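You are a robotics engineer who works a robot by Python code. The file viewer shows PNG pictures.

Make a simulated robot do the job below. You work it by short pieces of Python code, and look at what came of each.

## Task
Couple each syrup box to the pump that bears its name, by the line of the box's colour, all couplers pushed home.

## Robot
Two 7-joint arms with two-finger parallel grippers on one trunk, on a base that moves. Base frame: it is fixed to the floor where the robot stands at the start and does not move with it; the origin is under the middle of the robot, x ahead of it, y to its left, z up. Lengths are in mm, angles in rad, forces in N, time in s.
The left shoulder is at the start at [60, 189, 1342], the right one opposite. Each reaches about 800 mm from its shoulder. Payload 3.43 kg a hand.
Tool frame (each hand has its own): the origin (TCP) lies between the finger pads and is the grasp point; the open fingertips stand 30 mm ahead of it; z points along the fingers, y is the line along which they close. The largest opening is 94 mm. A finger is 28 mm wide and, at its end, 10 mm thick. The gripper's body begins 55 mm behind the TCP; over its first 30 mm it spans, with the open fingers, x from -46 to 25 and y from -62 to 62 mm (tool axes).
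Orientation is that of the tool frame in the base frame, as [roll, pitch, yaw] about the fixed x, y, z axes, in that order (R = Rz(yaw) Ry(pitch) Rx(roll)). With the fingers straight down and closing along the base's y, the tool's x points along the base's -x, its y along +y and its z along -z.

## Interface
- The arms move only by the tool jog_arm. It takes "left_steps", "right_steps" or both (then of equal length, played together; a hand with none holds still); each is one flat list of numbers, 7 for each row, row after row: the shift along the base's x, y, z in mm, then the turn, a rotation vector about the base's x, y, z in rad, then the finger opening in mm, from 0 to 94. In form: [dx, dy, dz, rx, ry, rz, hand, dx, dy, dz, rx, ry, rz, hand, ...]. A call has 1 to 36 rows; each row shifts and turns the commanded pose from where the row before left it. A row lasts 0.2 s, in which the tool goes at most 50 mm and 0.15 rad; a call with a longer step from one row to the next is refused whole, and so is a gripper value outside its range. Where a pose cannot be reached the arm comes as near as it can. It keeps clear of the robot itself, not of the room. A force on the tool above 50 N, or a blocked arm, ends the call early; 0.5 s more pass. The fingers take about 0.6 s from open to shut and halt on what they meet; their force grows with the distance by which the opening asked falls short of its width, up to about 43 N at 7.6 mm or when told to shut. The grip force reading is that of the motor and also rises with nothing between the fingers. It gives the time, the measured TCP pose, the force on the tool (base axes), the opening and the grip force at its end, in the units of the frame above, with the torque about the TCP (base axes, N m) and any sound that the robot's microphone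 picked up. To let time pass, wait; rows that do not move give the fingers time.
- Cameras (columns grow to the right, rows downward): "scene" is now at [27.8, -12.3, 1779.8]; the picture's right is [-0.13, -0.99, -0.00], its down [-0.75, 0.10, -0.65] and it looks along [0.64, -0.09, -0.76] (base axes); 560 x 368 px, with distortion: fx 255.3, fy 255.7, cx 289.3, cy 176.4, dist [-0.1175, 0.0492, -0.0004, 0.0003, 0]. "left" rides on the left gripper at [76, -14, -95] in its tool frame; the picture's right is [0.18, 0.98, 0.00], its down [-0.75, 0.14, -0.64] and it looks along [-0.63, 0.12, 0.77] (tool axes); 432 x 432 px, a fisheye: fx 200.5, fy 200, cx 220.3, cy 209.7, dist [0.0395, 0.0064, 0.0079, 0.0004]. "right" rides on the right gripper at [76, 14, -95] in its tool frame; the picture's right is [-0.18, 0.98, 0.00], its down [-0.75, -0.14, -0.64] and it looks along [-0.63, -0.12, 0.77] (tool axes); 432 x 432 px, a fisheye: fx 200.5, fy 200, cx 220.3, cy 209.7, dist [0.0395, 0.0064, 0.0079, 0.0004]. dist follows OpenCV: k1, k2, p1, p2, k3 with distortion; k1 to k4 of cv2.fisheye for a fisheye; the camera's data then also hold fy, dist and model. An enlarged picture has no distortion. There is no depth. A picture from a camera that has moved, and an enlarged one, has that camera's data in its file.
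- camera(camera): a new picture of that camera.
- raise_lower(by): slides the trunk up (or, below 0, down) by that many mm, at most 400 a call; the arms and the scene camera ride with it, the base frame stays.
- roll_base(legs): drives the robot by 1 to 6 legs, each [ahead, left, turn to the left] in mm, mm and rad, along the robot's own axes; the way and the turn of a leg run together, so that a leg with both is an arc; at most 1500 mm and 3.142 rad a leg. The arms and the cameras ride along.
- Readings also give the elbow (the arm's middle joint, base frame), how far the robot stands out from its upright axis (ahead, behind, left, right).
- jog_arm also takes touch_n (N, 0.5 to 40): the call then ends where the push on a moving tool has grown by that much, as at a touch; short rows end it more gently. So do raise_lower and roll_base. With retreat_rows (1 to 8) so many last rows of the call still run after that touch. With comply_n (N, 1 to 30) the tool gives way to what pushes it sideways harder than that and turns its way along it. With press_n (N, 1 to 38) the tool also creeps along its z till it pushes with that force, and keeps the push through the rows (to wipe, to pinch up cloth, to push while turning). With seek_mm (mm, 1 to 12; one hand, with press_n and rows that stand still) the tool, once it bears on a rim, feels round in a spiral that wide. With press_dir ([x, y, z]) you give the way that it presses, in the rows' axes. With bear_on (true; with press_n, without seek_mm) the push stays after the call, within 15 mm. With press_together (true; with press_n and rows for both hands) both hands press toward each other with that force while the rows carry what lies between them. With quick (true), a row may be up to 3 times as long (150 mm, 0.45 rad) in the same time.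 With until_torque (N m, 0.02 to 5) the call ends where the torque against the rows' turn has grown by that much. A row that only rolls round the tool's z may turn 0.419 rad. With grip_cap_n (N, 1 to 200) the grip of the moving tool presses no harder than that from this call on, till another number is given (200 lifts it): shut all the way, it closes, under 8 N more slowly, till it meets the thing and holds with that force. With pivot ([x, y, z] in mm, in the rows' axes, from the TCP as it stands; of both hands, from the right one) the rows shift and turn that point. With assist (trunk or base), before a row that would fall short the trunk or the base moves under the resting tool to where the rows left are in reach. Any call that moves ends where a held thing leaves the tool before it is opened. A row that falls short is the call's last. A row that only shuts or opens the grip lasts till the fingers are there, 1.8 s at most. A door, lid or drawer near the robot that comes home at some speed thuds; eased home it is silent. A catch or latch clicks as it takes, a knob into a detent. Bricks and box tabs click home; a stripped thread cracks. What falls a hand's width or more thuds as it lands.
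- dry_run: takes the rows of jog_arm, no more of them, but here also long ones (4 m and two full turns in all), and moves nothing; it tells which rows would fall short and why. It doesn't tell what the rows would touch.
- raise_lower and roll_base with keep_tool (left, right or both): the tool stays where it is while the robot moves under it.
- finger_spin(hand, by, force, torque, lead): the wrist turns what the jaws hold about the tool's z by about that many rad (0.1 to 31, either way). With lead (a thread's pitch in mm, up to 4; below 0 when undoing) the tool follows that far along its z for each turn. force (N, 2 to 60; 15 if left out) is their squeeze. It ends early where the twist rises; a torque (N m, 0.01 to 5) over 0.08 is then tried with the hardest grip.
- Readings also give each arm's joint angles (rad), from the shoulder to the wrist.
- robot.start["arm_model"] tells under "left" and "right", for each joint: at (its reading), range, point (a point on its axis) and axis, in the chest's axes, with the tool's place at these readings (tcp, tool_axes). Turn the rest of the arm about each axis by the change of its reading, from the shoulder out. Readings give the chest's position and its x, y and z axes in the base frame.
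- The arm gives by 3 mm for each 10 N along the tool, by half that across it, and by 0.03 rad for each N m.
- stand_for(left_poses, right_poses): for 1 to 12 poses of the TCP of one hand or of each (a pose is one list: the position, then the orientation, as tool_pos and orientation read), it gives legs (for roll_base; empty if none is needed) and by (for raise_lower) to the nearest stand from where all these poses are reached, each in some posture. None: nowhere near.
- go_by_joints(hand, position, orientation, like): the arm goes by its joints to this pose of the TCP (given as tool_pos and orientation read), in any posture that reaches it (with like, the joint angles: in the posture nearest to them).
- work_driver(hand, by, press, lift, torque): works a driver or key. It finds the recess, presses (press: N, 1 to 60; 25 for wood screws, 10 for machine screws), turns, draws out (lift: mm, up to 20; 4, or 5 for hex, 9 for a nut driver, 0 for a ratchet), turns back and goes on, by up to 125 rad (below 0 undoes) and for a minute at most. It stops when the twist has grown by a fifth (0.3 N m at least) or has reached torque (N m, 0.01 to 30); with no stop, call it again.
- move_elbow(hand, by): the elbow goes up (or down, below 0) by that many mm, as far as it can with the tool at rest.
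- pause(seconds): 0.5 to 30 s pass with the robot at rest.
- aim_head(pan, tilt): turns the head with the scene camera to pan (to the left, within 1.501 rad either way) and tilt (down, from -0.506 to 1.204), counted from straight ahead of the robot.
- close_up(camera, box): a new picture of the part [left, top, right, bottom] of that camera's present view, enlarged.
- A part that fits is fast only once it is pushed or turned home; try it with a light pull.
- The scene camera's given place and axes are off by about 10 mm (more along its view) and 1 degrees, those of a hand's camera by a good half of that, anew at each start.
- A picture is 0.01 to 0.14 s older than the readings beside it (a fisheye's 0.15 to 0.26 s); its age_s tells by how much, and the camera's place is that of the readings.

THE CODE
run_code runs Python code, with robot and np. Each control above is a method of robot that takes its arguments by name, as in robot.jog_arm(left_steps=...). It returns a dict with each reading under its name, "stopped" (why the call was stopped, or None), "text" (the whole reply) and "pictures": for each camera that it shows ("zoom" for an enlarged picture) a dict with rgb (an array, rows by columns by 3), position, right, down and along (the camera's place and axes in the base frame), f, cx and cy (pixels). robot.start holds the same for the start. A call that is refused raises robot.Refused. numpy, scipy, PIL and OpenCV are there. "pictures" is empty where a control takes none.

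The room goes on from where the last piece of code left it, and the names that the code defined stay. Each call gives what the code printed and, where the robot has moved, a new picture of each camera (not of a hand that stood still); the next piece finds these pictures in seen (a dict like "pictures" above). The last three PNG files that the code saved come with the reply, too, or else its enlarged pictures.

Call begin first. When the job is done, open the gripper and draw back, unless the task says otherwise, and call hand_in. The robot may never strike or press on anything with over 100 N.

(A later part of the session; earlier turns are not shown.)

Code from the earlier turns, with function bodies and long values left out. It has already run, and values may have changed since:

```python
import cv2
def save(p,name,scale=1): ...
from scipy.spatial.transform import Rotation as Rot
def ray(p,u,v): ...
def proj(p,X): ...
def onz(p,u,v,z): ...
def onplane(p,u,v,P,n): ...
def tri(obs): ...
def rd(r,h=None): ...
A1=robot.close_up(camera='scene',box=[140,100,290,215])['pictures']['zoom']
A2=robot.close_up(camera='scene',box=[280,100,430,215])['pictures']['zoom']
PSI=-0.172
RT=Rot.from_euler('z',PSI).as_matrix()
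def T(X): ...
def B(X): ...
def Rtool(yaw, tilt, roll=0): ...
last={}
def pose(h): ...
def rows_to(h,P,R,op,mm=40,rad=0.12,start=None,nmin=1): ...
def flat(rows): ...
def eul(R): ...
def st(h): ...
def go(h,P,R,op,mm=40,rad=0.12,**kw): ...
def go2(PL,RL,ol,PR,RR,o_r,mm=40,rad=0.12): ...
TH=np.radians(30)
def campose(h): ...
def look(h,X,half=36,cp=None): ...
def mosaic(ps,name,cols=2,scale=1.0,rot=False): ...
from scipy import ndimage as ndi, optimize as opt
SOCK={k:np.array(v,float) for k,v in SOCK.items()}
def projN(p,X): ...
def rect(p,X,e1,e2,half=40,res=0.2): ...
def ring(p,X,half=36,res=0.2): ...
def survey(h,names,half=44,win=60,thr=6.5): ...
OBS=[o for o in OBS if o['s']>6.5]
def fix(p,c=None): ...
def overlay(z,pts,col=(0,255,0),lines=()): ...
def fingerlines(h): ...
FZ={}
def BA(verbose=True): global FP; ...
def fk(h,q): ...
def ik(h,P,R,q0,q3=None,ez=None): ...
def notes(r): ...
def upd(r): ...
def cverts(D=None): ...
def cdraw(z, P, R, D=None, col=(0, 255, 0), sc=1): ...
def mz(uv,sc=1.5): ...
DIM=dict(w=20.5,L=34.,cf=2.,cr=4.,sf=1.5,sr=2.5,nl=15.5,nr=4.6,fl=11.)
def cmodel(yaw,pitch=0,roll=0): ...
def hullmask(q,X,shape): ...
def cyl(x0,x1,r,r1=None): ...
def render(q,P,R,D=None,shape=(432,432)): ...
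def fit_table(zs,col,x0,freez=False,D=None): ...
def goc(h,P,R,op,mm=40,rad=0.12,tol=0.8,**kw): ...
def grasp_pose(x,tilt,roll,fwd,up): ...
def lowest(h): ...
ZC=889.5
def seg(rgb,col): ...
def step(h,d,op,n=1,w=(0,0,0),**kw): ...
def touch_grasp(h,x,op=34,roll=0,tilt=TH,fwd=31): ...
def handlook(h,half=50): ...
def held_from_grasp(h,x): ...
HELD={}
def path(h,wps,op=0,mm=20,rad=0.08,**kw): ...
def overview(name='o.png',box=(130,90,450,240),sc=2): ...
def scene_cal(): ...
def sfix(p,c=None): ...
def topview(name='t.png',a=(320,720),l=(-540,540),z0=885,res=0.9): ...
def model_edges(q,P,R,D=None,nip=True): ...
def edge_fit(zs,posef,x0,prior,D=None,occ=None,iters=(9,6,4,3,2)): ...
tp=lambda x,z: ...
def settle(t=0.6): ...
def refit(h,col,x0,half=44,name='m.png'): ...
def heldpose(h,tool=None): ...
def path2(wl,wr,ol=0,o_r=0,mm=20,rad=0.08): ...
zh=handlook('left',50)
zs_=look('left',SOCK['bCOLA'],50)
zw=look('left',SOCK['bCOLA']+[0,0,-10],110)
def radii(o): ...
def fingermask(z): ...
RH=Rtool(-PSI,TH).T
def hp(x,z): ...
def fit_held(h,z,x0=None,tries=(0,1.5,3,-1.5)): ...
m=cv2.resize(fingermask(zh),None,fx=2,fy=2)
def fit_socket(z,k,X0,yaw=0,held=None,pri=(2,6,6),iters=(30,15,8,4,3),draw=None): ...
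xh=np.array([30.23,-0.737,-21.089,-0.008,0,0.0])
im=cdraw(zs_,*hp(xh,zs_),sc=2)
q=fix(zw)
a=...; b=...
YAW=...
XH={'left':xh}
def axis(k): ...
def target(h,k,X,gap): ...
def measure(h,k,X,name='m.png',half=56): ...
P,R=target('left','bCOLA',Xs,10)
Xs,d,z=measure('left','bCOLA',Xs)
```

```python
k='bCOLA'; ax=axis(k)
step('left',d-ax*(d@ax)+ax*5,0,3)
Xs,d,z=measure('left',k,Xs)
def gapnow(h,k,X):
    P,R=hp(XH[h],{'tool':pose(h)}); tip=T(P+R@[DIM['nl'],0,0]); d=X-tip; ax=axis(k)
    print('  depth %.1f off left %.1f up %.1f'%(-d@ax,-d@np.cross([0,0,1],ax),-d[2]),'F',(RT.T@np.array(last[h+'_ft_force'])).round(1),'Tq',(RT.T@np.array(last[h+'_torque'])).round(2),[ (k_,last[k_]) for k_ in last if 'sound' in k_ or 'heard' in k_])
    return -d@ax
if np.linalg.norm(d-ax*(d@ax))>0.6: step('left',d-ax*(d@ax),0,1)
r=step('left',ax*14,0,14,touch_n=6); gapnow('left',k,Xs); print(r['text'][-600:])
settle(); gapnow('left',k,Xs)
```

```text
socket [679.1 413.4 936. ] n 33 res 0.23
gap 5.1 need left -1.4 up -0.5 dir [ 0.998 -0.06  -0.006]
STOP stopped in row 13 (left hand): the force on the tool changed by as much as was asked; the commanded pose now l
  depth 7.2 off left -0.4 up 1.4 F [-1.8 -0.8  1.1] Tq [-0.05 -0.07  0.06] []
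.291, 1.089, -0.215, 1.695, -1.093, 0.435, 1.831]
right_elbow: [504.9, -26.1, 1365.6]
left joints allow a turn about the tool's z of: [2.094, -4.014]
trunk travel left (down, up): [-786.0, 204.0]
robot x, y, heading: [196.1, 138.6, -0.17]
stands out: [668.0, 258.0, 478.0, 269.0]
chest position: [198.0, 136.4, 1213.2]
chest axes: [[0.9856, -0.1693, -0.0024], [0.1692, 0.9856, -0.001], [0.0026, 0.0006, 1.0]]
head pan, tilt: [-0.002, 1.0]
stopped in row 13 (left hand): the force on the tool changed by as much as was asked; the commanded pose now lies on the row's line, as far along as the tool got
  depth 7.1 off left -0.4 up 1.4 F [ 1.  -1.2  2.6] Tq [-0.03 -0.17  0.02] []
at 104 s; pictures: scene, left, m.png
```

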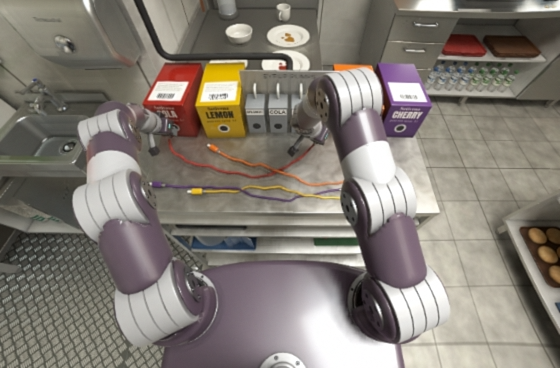

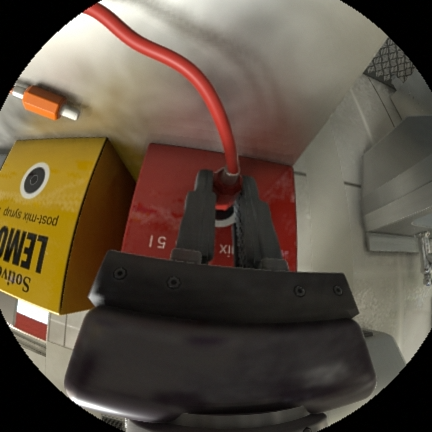

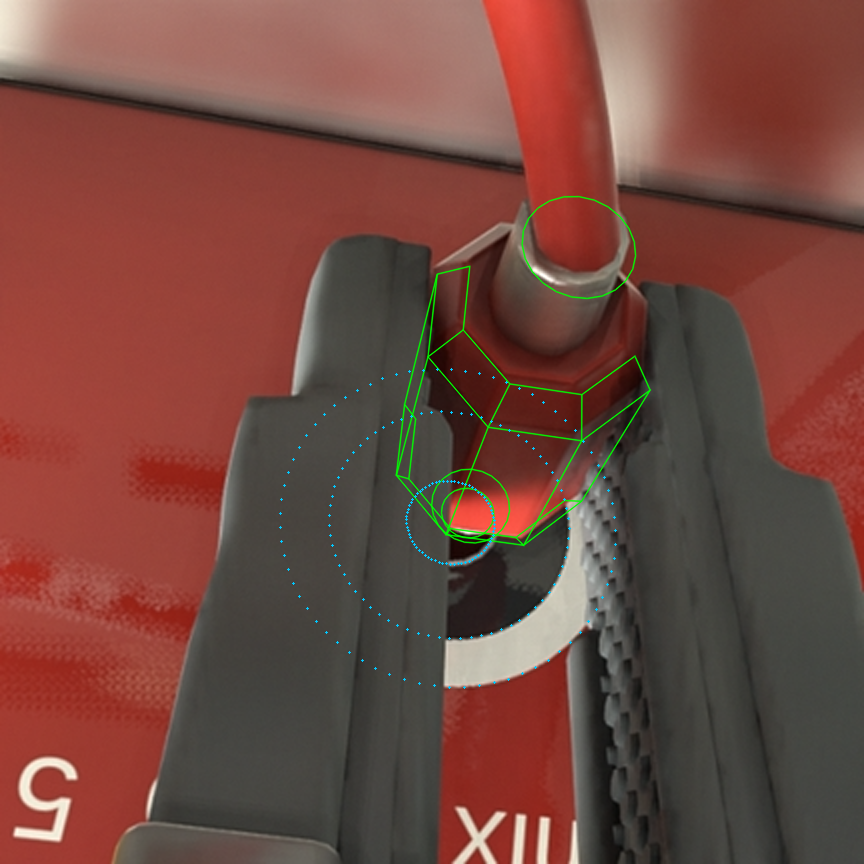

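```python
MOUNT={}
for h in('left','right'):
    Rs=[];ts=[]
    for z_ in [o['p'] for o in OBS if o['h']==h]+[v for k_,v in FZ.items() if k_[0]==h]:
        p,R=z_['tool']; A=np.stack([z_['right'],z_['down'],z_['along']],1); Rs.append(R.T@A); ts.append(R.T@(z_['position']-p))
    MOUNT[h]=(np.median(ts,0),Rot.from_matrix(Rs).mean().as_matrix()); print(h,MOUNT[h][0],np.std(ts,0))
def look(h,X,half=36,cp=None):
    cp=cp or campose(h)
    u,v=proj(sfix(cp) if h=='scene' else cp,B(X))
    W,H=(560,368) if h=='scene' else (432,432)
    hx=half*W/H
    u=np.clip(u,hx,W-hx); v=np.clip(v,half,H-half)
    z=robot.close_up(camera=h,box=[int(round(u-hx)),int(round(v-half)),int(round(u+hx)),int(round(v+half))])['pictures']['zoom']
    if h!='scene':
        A=np.stack([z['right'],z['down'],z['along']],1); R=Rot.from_matrix(A@MOUNT[h][1].T).as_matrix()
        z['tool']=(z['position']-R@MOUNT[h][0],R); z['hand']=h; z['op']=last[h+'_opening']
    return z
_,d,z=measure('left',k,Xs); print(z['tool'][0]-pose('left')[0])
save(look('scene',Xs,30),'s.png',2)
```

```text
left [ 75.776 -14.109 -95.136] [1.631 1.052 1.059]
right [ 76.659  13.698 -95.052] [0.596 0.649 0.522]
socket [679.2 411.5 936. ] n 23 res 0.23
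gap -6.8 need left 0.2 up -0.4 dir [ 0.998 -0.06   0.001]
[-0.505 -1.72  -0.985]
at 105 s; pictures: scene, m.png, s.png
```

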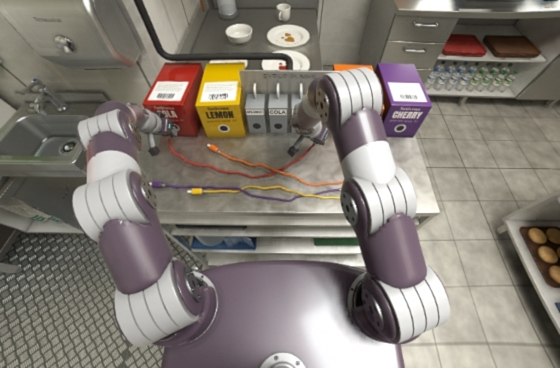

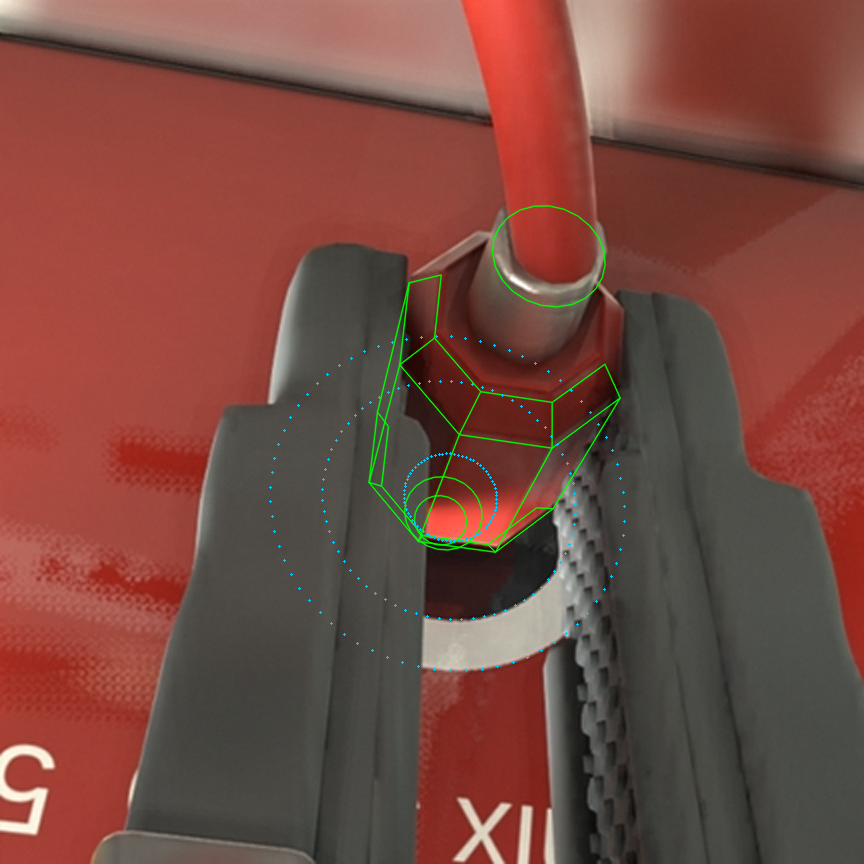

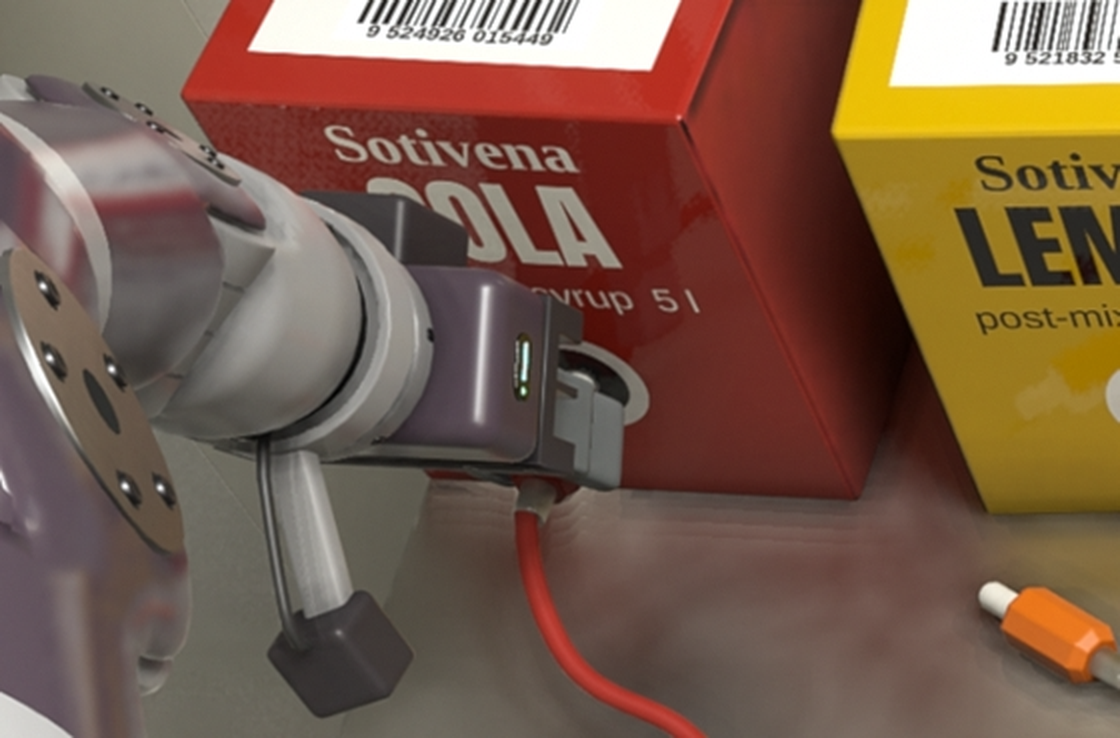

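```python
def push(h,k,X,n=8,dx=2,fmax=26):
    ax=axis(k)
    for i in range(n):
        row=list(RT@ax*dx/2)+[0,0,0,0]
        r=upd(robot.jog_arm(**{h+'_steps':flat([row]*2+[[0]*7]*3)}))
        dep=gapnow(h,k,X); F=-(RT.T@np.array(last[h+'_ft_force']))@ax
        snd=[l for l in r['text'].split('\n') if any(w in l for w in('click','sound','heard','thud','crack'))]
        if snd: print(snd); return True
        if F>fmax or r['stopped']: break
    return False
push('left',k,Xs,n=7)
```

```text
depth 7.2 off left -0.3 up 1.2 F [-3.9 -1.4  4.5] Tq [-0.03 -0.17  0.  ] []
  depth 8.4 off left -0.4 up 1.1 F [-3.2 -0.8  2.4] Tq [-0.04 -0.09  0.05] []
  depth 9.4 off left -0.8 up 1.9 F [-3.6 -1.1  3. ] Tq [-0.04 -0.03  0.03] []
  depth 12.6 off left 0.1 up -0.3 F [-6.2 -0.7  2. ] Tq [-0.02 -0.01  0.  ] []
  depth 12.7 off left 0.0 up 1.2 F [-9.8 -1.7  3.2] Tq [-0.06  0.08 -0.07] []
  depth 12.7 off left -0.3 up 1.5 F [-11.7  -2.    4.3] Tq [-0.05  0.11 -0.1 ] []
  depth 17.6 off left -0.4 up 0.1 F [-9.5 -2.4  4.5] Tq [-0.07  0.02 -0.09] [('heard', 'snap')]
['heard: snap']
at 112 s; pictures: scene, left
```

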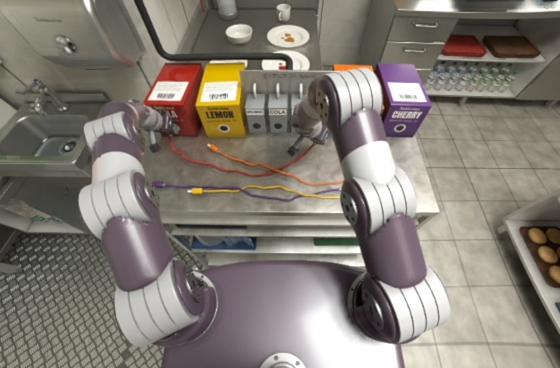

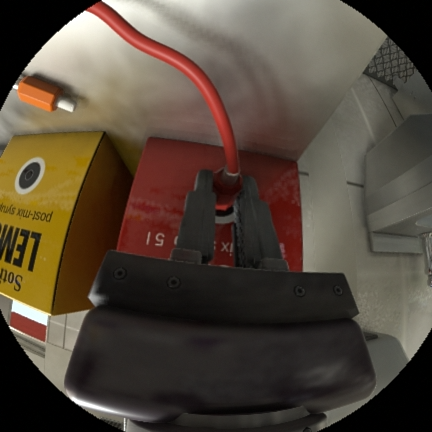

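```python
def upd(r):
    last.pop('heard',None)
    last.update({k:v for k,v in r.items() if k not in('pictures',)})
    if 'text' in r: notes(r)
    if 'heard' in r: print('  HEARD',r['heard'])
    return r
def nudge(h,k,X,dx):
    row=list(RT@axis(k)*dx/2)+[0,0,0,0]
    upd(robot.jog_arm(**{h+'_steps':flat([row]*2+[[0]*7]*3)})); gapnow(h,k,X)
    return -(RT.T@np.array(last[h+'_ft_force']))@axis(k)
nudge('left',k,Xs,1.5)
for i in range(6):
    F=nudge('left',k,Xs,-1.5)
    if F<-4: break
_,d,z=measure('left',k,Xs)
```

```text
depth 17.7 off left -0.7 up 1.4 F [-11.2  -1.8   3.7] Tq [-0.    0.08  0.01] []
  depth 17.7 off left -0.7 up 1.5 F [-8.4 -0.6  4.2] Tq [-0.08  0.04 -0.04] []
  depth 17.7 off left -0.7 up 1.5 F [-7.  -1.6  4.1] Tq [-0.03  0.01 -0.08] []
  depth 17.6 off left -0.7 up 1.4 F [-0.8 -2.4  3.6] Tq [-0.09 -0.05 -0.04] []
  depth 17.6 off left -0.5 up 1.5 F [ 1.6 -2.   2.3] Tq [-0.03 -0.11 -0.07] []
  depth 17.6 off left -0.5 up 1.4 F [ 3.7 -3.5  2.5] Tq [-0.1  -0.16 -0.09] []
  depth 17.6 off left -0.5 up 1.6 F [ 7.9 -2.   2.6] Tq [-0.06 -0.27 -0.09] []
socket [679.2 412.5 936.5] n 19 res 0.25
gap -16.8 need left 0.1 up -0.7 dir [ 0.998 -0.063  0.003]
at 121 s; pictures: scene, m.png
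```

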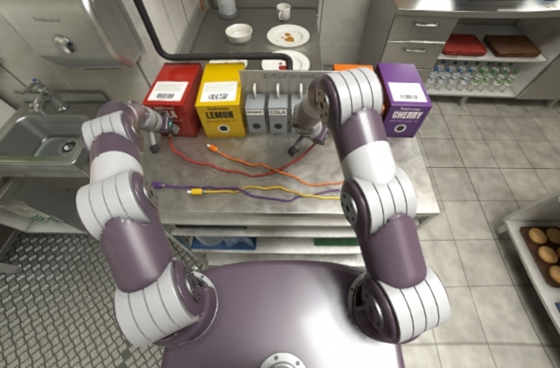

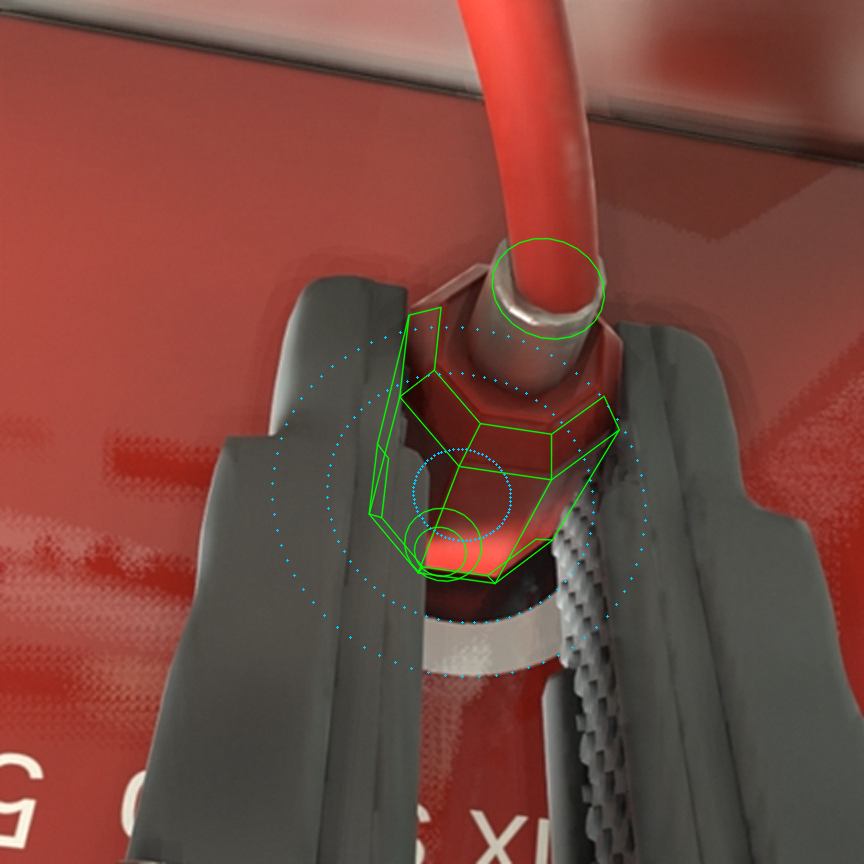

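```python
def release(h,k,X,op=40):
    for i in range(4):
        F=-(RT.T@np.array(last[h+'_ft_force']))@axis(k)
        if abs(F)<2: break
        nudge(h,k,X,np.clip(-F/2.2,-3,3))
    upd(robot.jog_arm(**{h+'_steps':[0,0,0,0,0,0,24]*2+[0,0,0,0,0,0,op]*3}))
    step(h,-axis(k)*14+[0,0,24],op,4); step(h,-axis(k)*30+[0,0,30],op,3); st(h)
release('left',k,Xs)
go('left',[570,330,1010],Rtool(0.3,TH),36); settle()
save(look('left',Xs-[20,0,0],44),'m.png',1.6)
topview();
```

```text
depth 17.5 off left -0.6 up 1.6 F [ 4.6 -2.9  2.5] Tq [-0.04 -0.2  -0.08] []
  depth 17.6 off left -0.6 up 1.5 F [-3.7 -0.5  3.6] Tq [-0.07 -0.1  -0.05] []
  depth 17.6 off left -0.5 up 1.5 F [ 1.4 -3.1  3. ] Tq [-0.07 -0.13 -0.05] []
left T [ 606.8  419.1 1011.6] z [ 0.505 -0.025 -0.863] y [0.062 0.998 0.007] F [0.7 0.2 0.4] op 39.9 gf 0.0 q [ 0.49  0.78  0.48  1.02  0.62  0.47 -1.06] stop None
at 133 s; pictures: scene, left, m.png, t.png
```

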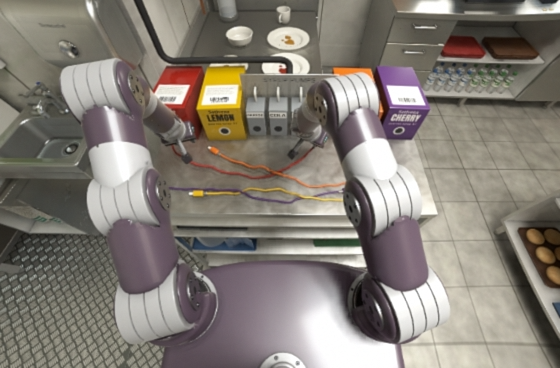

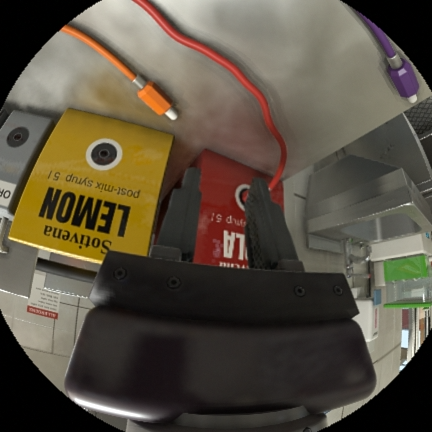

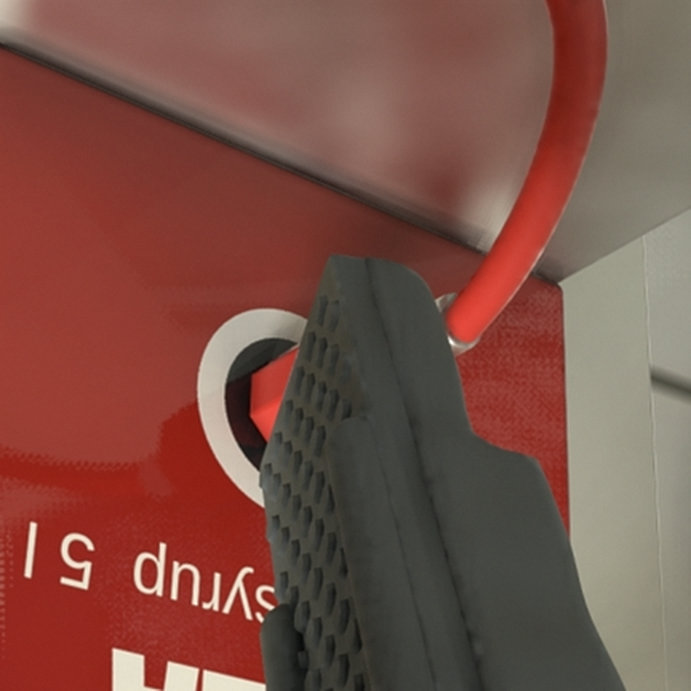

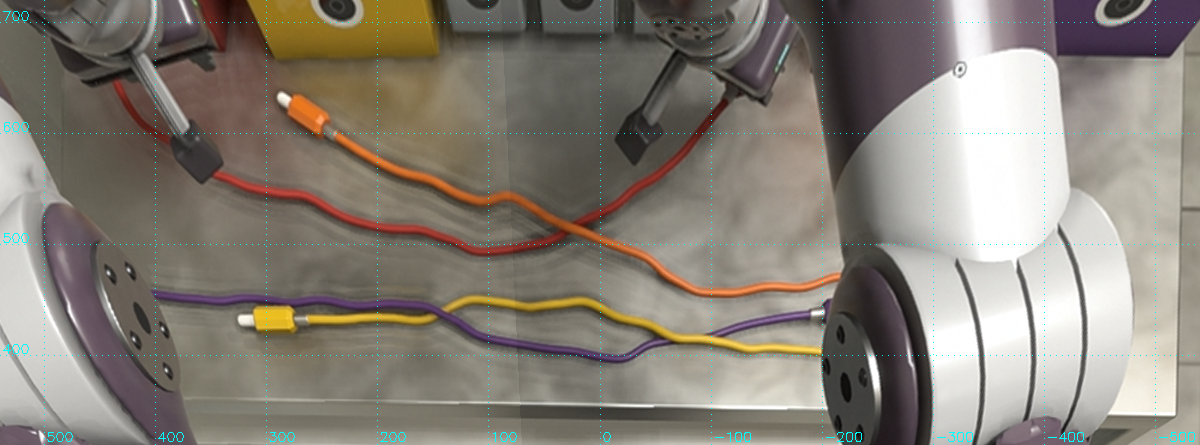

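```python
xo=np.array([622,277,0.9])
P,R=grasp_pose(xo,TH,0,31,24+70)
path('left',[(P,R)],op=36,mm=20,rad=0.1)
xo,z=refit('left','orange',xo)
P,R=grasp_pose(xo,TH,0,31,24)
def corners(P,R,w=56): return np.array([P+RT.T@R@[x,y,zz] for x in(-46,25) for y in(-w,w) for zz in(-55,-85)])
print(P,corners(P,R)[:,0].max())
```

```text
left T [601.8 252.3 982.5] z [ 0.303  0.393 -0.868] y [-0.787  0.617  0.005] F [ 0.7 -1.2 -0.8] op 36.2 gf 0.0 q [-0.03  1.15 -0.23  1.61  2.14 -0.5  -1.34] stop None
fit [620.853 276.194   0.969] [619.963 275.719   0.983 890.191] 0.35 64
[602.769 249.923 913.5  ] 656.2096152841004
at 137 s; pictures: scene, left, m.png
```

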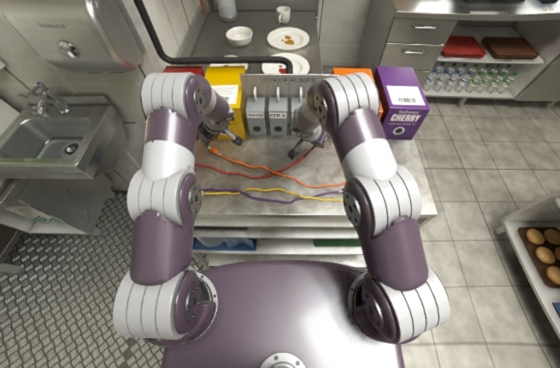

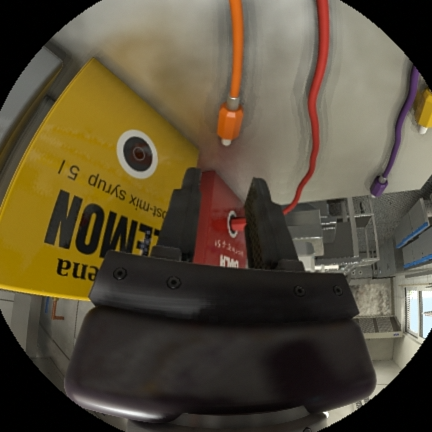

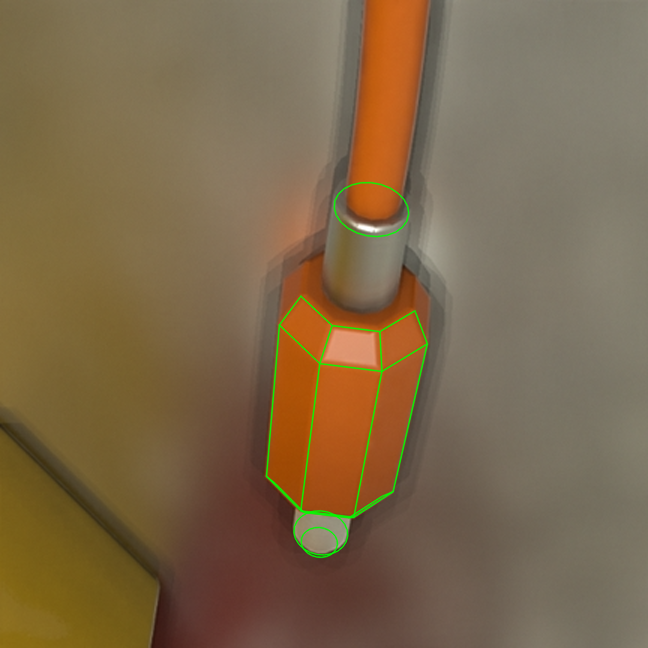

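```python
def fixwrist(h,P,R,q3=0.2):
    go(h,P,R,last[h+'_opening'] if last[h+'_grip_force']<5 else 0,mm=30); st(h)
    q0=np.array(last[h+'_joint angles'])
    if q0[5]>0.15: return
    q0[5]=0.5; q0[4]=(q0[4]+2*np.pi)%(2*np.pi)-np.pi; q0[6]=(q0[6]+2*np.pi)%(2*np.pi)-np.pi
    q,e=ik(h,P,R,np.clip(q0,-2.8,2.8),q3=q3); print(q,e)
    upd(robot.go_by_joints(hand=h,position=list(B(P)),orientation=eul(R),like=list(q))); st(h)
fixwrist('left',[500,270,1120],Rtool(0.98,0.35))
```

```text
left T [ 498.6  274.3 1121.9] z [ 0.198  0.284 -0.938] y [-0.826  0.564 -0.003] F [-0.8 -0.3  0.2] op 36.2 gf 0.1 q [ 0.07  0.63 -0.25  2.    2.64 -0.6  -1.85] stop None
[ 0.059  0.413  0.2    1.731 -0.48   0.634  1.286] 7.778879629959468e-12
left T [ 500.5  271.  1119.3] z [ 0.191  0.285 -0.939] y [-0.833  0.553 -0.001] F [ 0.2 -0.8 -0.5] op 36.2 gf 0.0 q [ 0.06  0.61 -0.21  1.96 -0.49  0.62  1.3 ] stop None
at 143 s; pictures: scene, left
```

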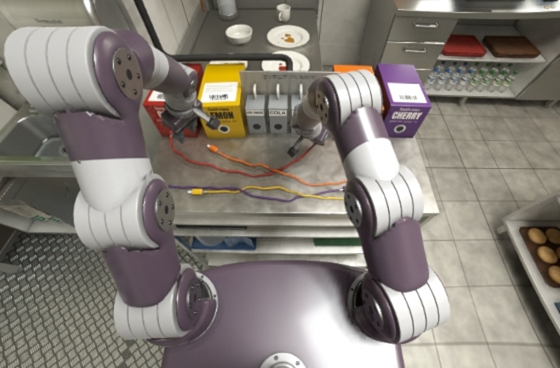

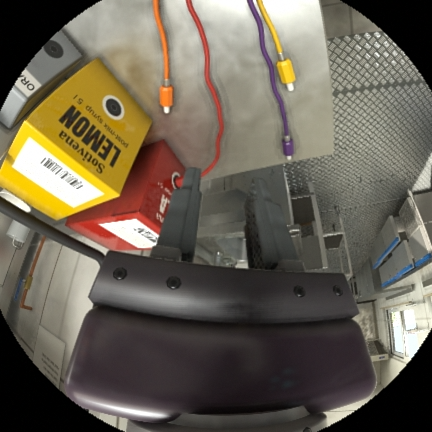

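```python
def pick(h,col,x,op=34,hover=True):
    P,R=grasp_pose(x,TH,0,31,24+26); go(h,P,R,op,mm=15); st(h)
    x,z=refit(h,col,x,50)
    if not touch_grasp(h,x,op): print('no grasp'); return None
    settle()
    z=handlook(h); p,R=pose(h)
    x0=np.r_[RH.T@(R.T@(B([x[0],x[1],ZC])-p)),0,0,0]; x0[1]=0; print('expected',x0)
    XH[h]=fit_held(h,z,x0); save(cdraw(z,*hp(XH[h],z),sc=2),'m2.png'); return x
def fit_held(h,z,x0,tries=(0,1.5,3,-1.5)):
    best=None
    for dz in tries:
        xs=np.array(x0)+[0,0,dz,0,0,0]
        x,e,n=edge_fit([z],hp,xs,[0.7,1,3,.04,.04,.01],occ=fingermask,iters=(10,7,5,3,3))
        print('   ',x,round(e,2),n)
        if best is None or (e+.2)/n<(best[1]+.2)/best[2]: best=(x,e,n)
    print('held',best[0]); return best[0]
P,R=grasp_pose(xo,TH,0,31,24+70); path('left',[(P,R)],op=34,mm=25,rad=0.1)
xo=pick('left','orange',xo)
```

```text
left T [601.6 249.  983.6] z [ 0.274  0.413 -0.868] y [-0.83   0.558  0.003] F [ 0.1 -0.3 -0.3] op 34.0 gf 0.2 q [-0.05  1.08 -0.13  1.53 -0.92  0.57  1.79] stop None
left T [603.2 249.  940. ] z [ 0.276  0.415 -0.867] y [-0.83   0.558  0.003] F [ 0.3 -1.  -0.5] op 34.0 gf 0.0 q [-0.05  1.18 -0.1   1.46 -1.    0.53  1.88] stop None
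fit [621.802 278.064   0.981] [620.701 275.723   0.981 891.273] 0.42 74
STOP stopped in row 11 (left hand): the force on the tool changed by as much as was asked; the commanded pose now l
left T [604.2 250.9 912.9] z [ 0.28   0.418 -0.864] y [-0.832  0.555 -0.001] F [-0.8  0.7  0.2] op 34.0 gf 0.2 q [-0.04  1.24 -0.08  1.41 -1.05  0.52  1.95] stop stopped in row 11 (left hand): the force on the tool changed by as much as was asked; the commanded pose now lies on the row's line, as far along as the tool got
lowest 879.9153833597793
left T [604.7 251.5 912.6] z [ 0.279  0.418 -0.865] y [-0.833  0.553 -0.001] F [0.  0.4 0.4] op 19.0 gf 43.1 q [-0.05  1.24 -0.08  1.41 -1.04  0.52  1.94] stop None
expected [ 28.986   0.    -23.07    0.      0.      0.   ]
    [ 28.962  -0.357 -21.628  -0.016   0.017   0.01 ] 0.24 30
    [ 28.966  -0.354 -21.62   -0.015   0.017   0.01 ] 0.22 30
    [ 28.854  -0.366 -21.598  -0.016   0.019   0.009] 0.21 30
    [ 28.656   0.532 -24.388   0.045   0.044  -0.008] 0.72 32
held [ 28.854  -0.366 -21.598  -0.016   0.019   0.009]
at 155 s; pictures: scene, left, m.png, m2.png
```

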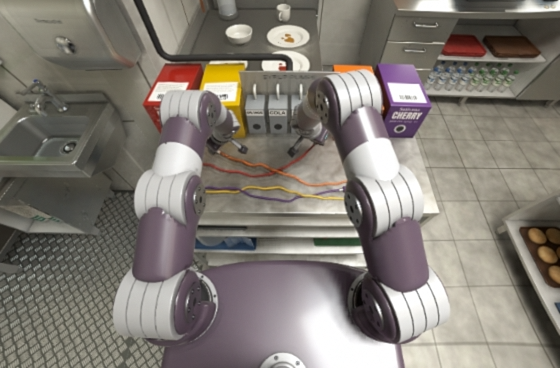

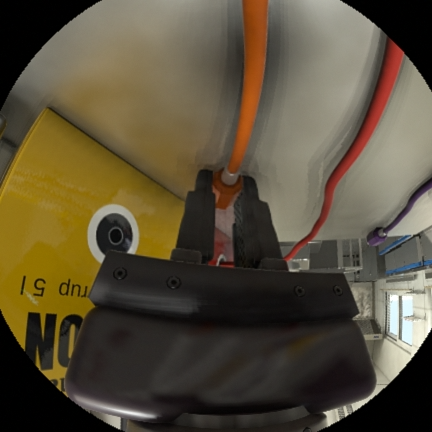

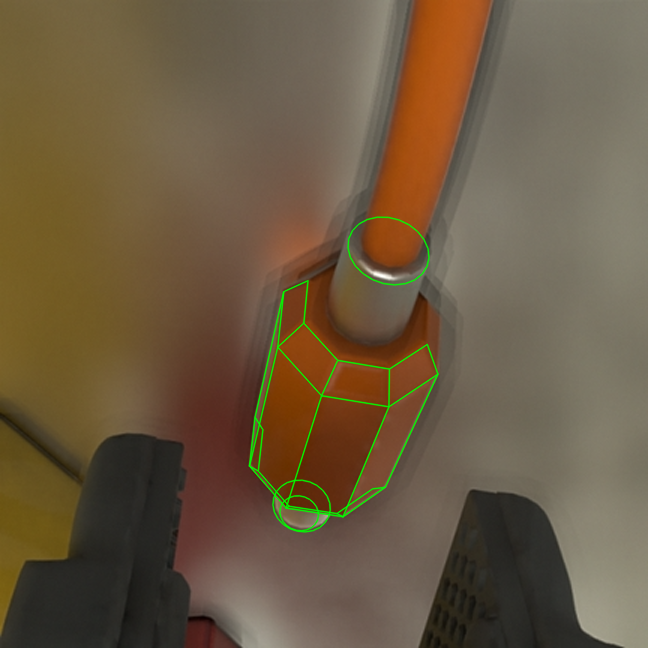

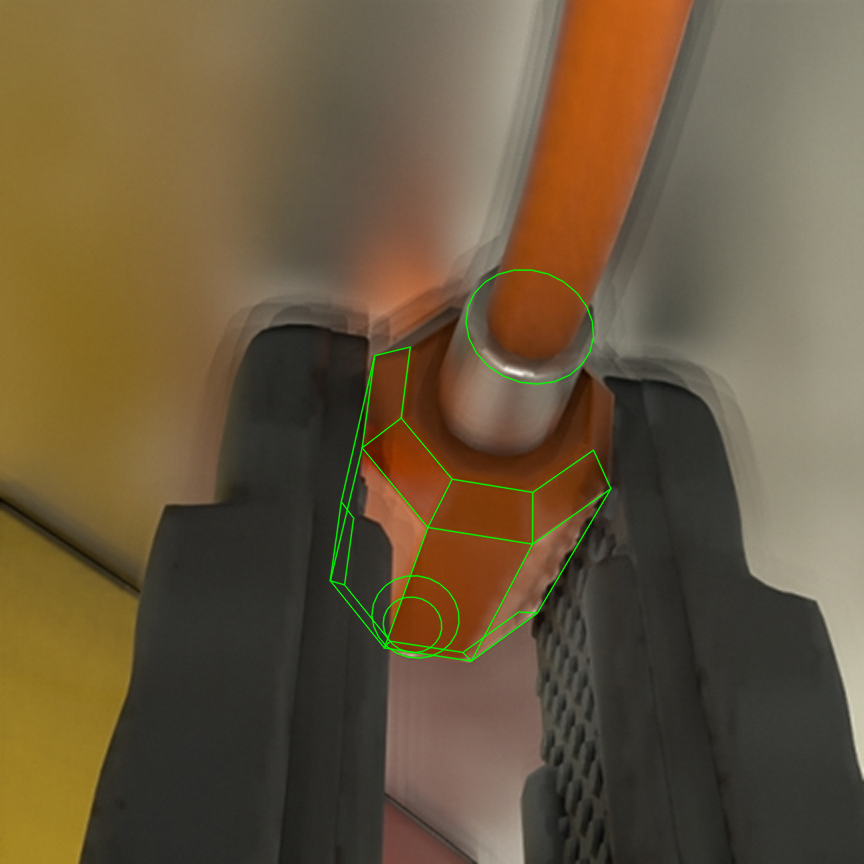

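```python
path('left',[([598,262,945],Rtool(0.98,TH))],mm=10)
XH['right']=np.array([33.4,0,-23.5,0,0,0])
k='pCOLA'; Xs=SOCK[k].copy()
P,R=target('right',k,Xs,25)
path('right',[([602,-40,975],Rtool(-0.2,TH)),(P,R)],mm=12,rad=0.06)
settle()
z=handlook('right'); XH['right']=fit_held('right',z,XH['right'])
Xs,d,z=measure('right',k,Xs)
topview();
```

```text
left T [597.7 262.7 944.7] z [ 0.28   0.414 -0.866] y [-0.829  0.559 -0.001] F [0.2 0.1 1.1] op 19.0 gf 43.0 q [-0.02  1.14 -0.07  1.49 -1.04  0.51  1.91] stop None
right T [604.5  22.3 958.9] z [ 0.496 -0.012 -0.868] y [ 0.02   1.    -0.002] F [ 0.8 -0.5  0. ] op 18.9 gf 43.0 q [-0.45  1.12 -0.06  1.44 -0.94  0.29  1.34] stop None
    [ 33.329  -0.124 -23.788   0.028  -0.009  -0.008] 0.68 28
    [ 33.308  -0.054 -23.771   0.019   0.008  -0.016] 0.74 24
    [ 33.521   0.615 -20.125  -0.027  -0.079  -0.004] 0.59 17
    [ 33.357  -0.162 -23.841   0.027  -0.01   -0.008] 0.66 29
held [ 33.357  -0.162 -23.841   0.027  -0.01   -0.008]
socket [679.2  19.8 934.7] n 40 res 0.25
gap 25.5 need left -0.3 up 0.1 dir [ 0.999 -0.03   0.022]
at 160 s; pictures: scene, right, left, m.png, t.png
```

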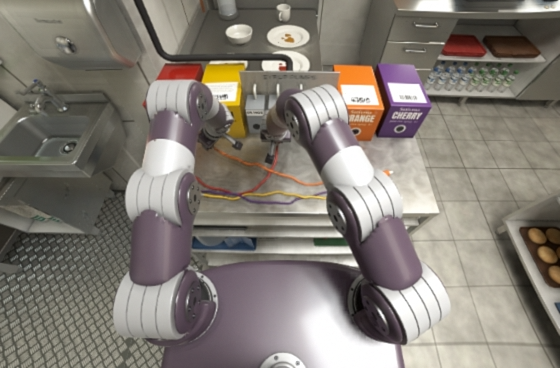

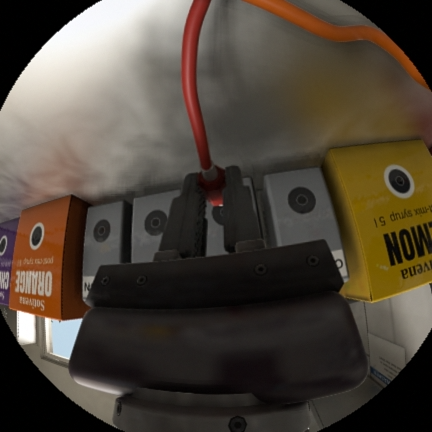

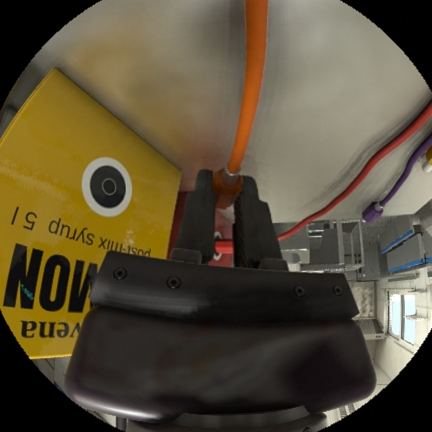

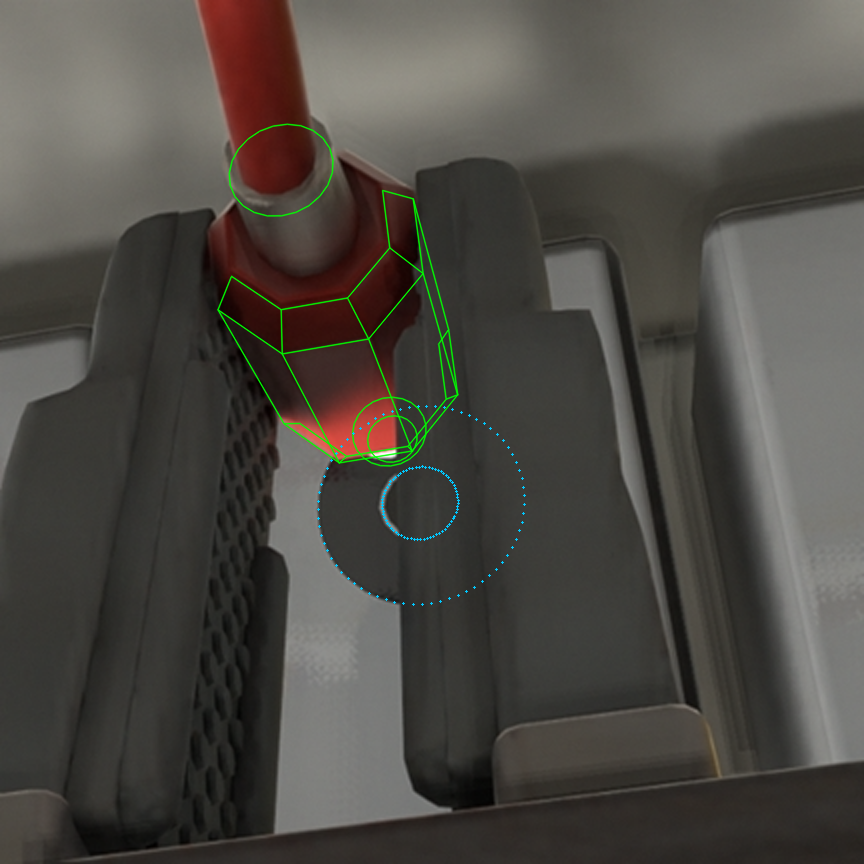

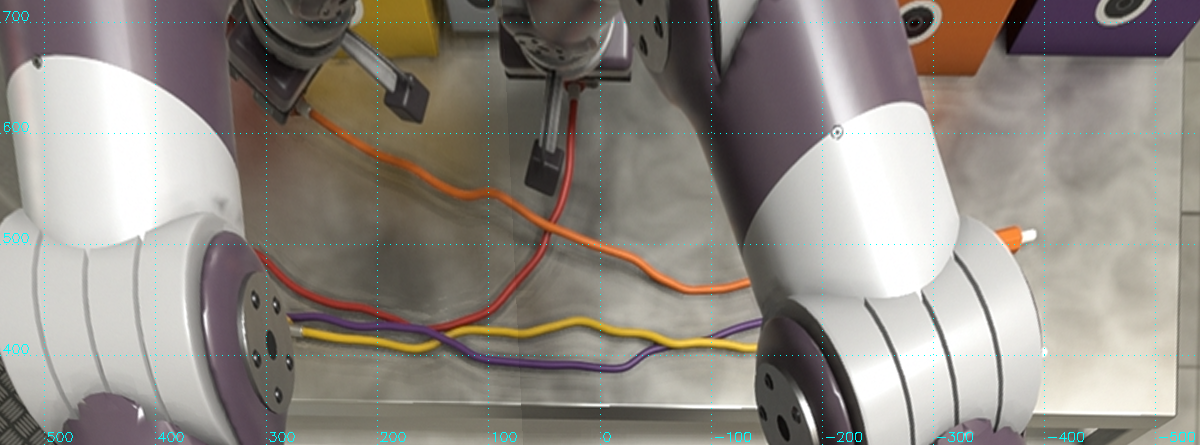

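```python
def approach(h,k,X,d):
    ax=axis(k)
    for g in(11,4):
        mv=d-ax*g; step(h,mv,0,int(max(2,np.ceil(np.linalg.norm(mv)/4))),touch_n=5)
        if last['stopped']: return X,False
        X,d,z=measure(h,k,X)
    lat=d-ax*(d@ax)
    if np.linalg.norm(lat)>0.8:
        step(h,lat,0,1); X,d,z=measure(h,k,X)
    step(h,ax*(d@ax+9),0,14,touch_n=6); settle(); dep=gapnow(h,k,X)
    return X,dep>3.5
def push(h,k,X,n=9,dx=2,fmax=20):
    for i in range(n):
        F=nudge(h,k,X,dx)
        if 'heard' in last: return True
        if F>fmax or last['stopped']: break
    return False
Xs,ok=approach('right',k,Xs,d); print(ok)
```

```text
socket [679.1  20.1 934.2] n 28 res 0.29
gap 8.9 need left 0.5 up -1.4 dir [ 0.999 -0.031  0.023]
socket [679.1  20.5 935.5] n 32 res 0.21
gap 5.2 need left -0.1 up -0.2 dir [ 0.999 -0.029  0.024]
STOP stopped in row 14 (right hand): the force on the tool changed by as much as was asked; the commanded pose now 
  depth 2.9 off left -0.5 up -2.1 F [-0.3 -1.  -1.1] Tq [-0.01 -0.01  0.  ] []
False
at 167 s; pictures: scene, right, m.png
```

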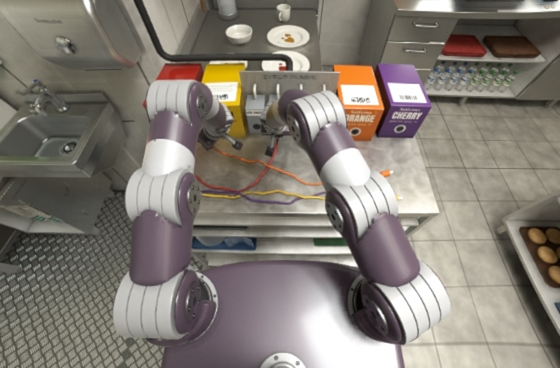

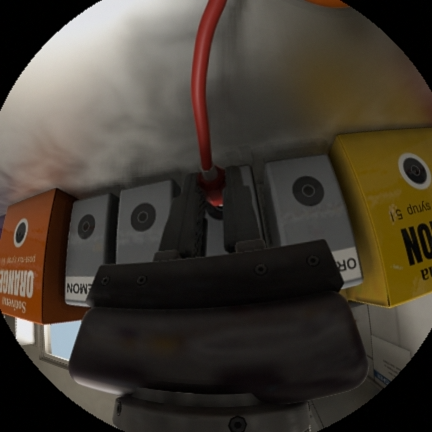

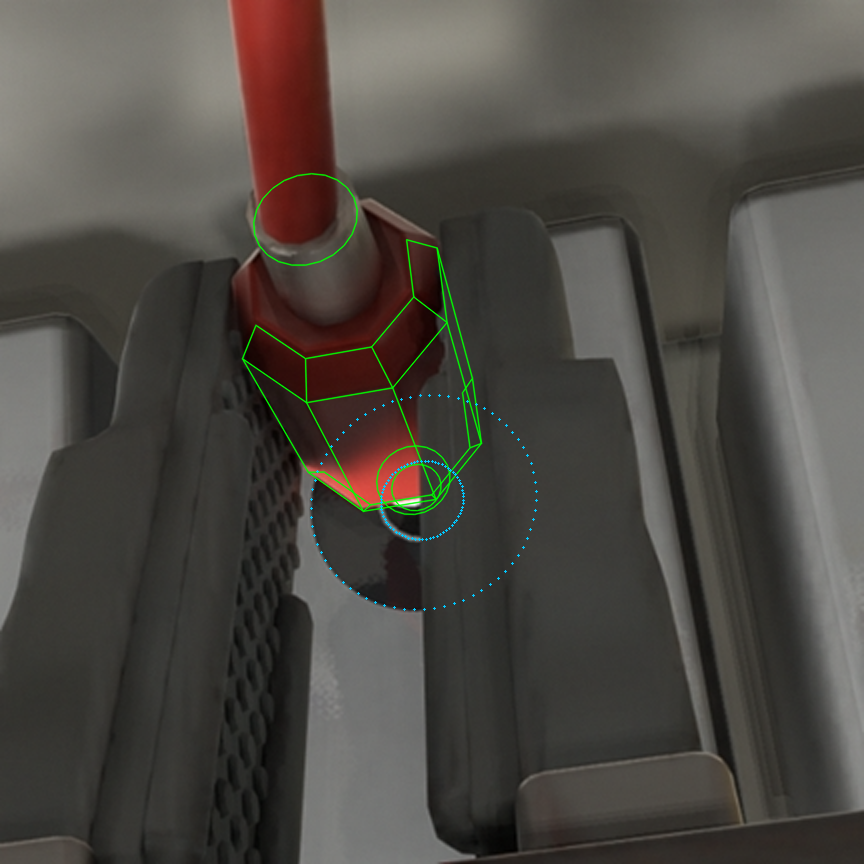

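```python
_,d,z=measure('right',k,Xs)
ok=push('right',k,Xs,n=3,fmax=7)
_,d,z=measure('right',k,Xs)
```

```text
socket [678.9  20.2 935. ] n 23 res 0.46
gap -3.1 need left -0.7 up 1.1 dir [ 0.999 -0.031  0.026]
  depth 3.6 off left -0.3 up -0.6 F [-5.8 -0.5  2.6] Tq [ 0.01 -0.04 -0.02] []
  depth 5.5 off left -0.8 up -0.6 F [-7.9 -0.1  5.3] Tq [ 0.01 -0.04 -0.06] []
socket [679.   20.2 935.1] n 12 res 0.13
gap -8.2 need left 0.0 up 0.1 dir [ 0.999 -0.03   0.028]
at 171 s; pictures: scene, right, m.png
```

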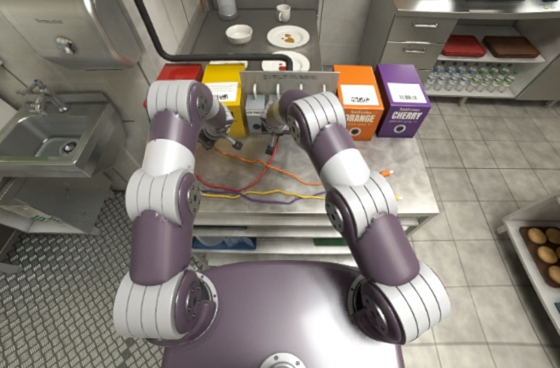

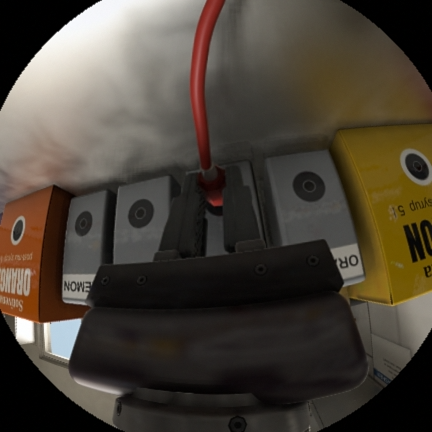

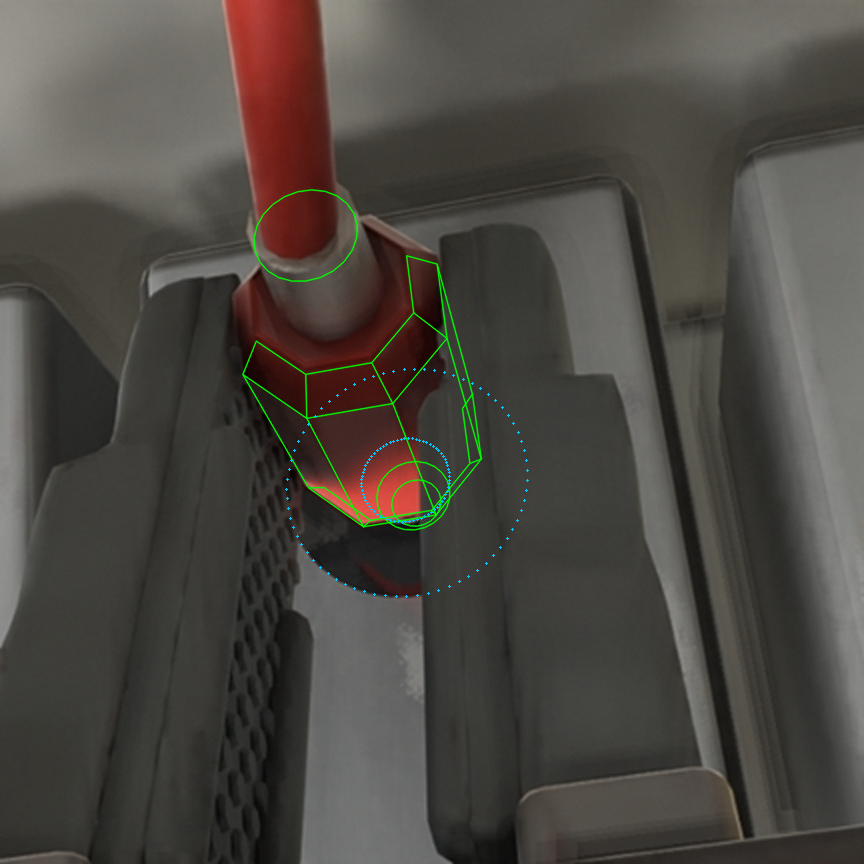

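```python
def nudge(h,k,X,dx,relief=0.25):
    ax=axis(k); F=RT.T@np.array(last[h+'_ft_force']); lat=F-ax*(F@ax)
    lat=np.clip(lat*relief,-1.2,1.2)*(np.abs(lat)>1.8)
    row=list(RT@(ax*dx+lat)/2)+[0,0,0,0]
    upd(robot.jog_arm(**{h+'_steps':flat([row]*2+[[0]*7]*3)})); gapnow(h,k,X)
    return -(RT.T@np.array(last[h+'_ft_force']))@ax
def confirm(h,k,X):
    for i in range(3):
        if nudge(h,k,X,1.5)>11: break
    d0=gapnow(h,k,X)
    for i in range(8):
        if nudge(h,k,X,-2)<-4: break
    print('moved under pull',round(gapnow(h,k,X)-d0,1))
ok=push('right',k,Xs); print(ok)
if ok: confirm('right',k,Xs)
```

```text
depth 8.3 off left -0.6 up -0.2 F [-4.4  1.   3.6] Tq [0.04 0.01 0.  ] []
  depth 11.5 off left -1.3 up -0.3 F [-2.7  2.1  0.6] Tq [0.03 0.01 0.03] []
  depth 12.8 off left -0.9 up -0.2 F [-3.7  0.4  1.9] Tq [0.04 0.03 0.  ] []
  depth 14.5 off left -1.7 up 0.2 F [-8.7  1.5  2. ] Tq [-0.05  0.14  0.03] []
  depth 14.5 off left -0.9 up -0.3 F [-10.9   0.8   0.8] Tq [0.02 0.23 0.04] []
  HEARD snap
  depth 18.2 off left -1.2 up 0.2 F [-9.  -0.9  0.2] Tq [-0.06  0.18 -0.01] [('heard', 'snap')]
True
  depth 18.8 off left -0.3 up -0.2 F [-9.1  0.9  0. ] Tq [0.01 0.23 0.  ] []
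  depth 19.0 off left -0.3 up -0.2 F [-12.1   1.1   0.4] Tq [0.01 0.19 0.07] []
  depth 19.0 off left -0.3 up -0.2 F [-12.1   1.1   0.4] Tq [0.01 0.19 0.07] []
  depth 19.0 off left -0.3 up -0.2 F [-8.3 -0.4 -0.5] Tq [-0.02  0.18 -0.02] []
  depth 19.0 off left -0.2 up -0.2 F [-2.7  0.3 -1. ] Tq [0.   0.09 0.04] []
  depth 19.0 off left -0.3 up -0.2 F [ 2.  -0.1 -3. ] Tq [0.01 0.08 0.04] []
  depth 18.7 off left 0.2 up 0.8 F [ 7.8 -2.7 -0.9] Tq [-0.05 -0.14 -0.08] []
  depth 18.7 off left 0.2 up 0.8 F [ 7.8 -2.7 -0.9] Tq [-0.05 -0.14 -0.08] []
moved under pull -0.2
at 184 s; pictures: scene, right
```

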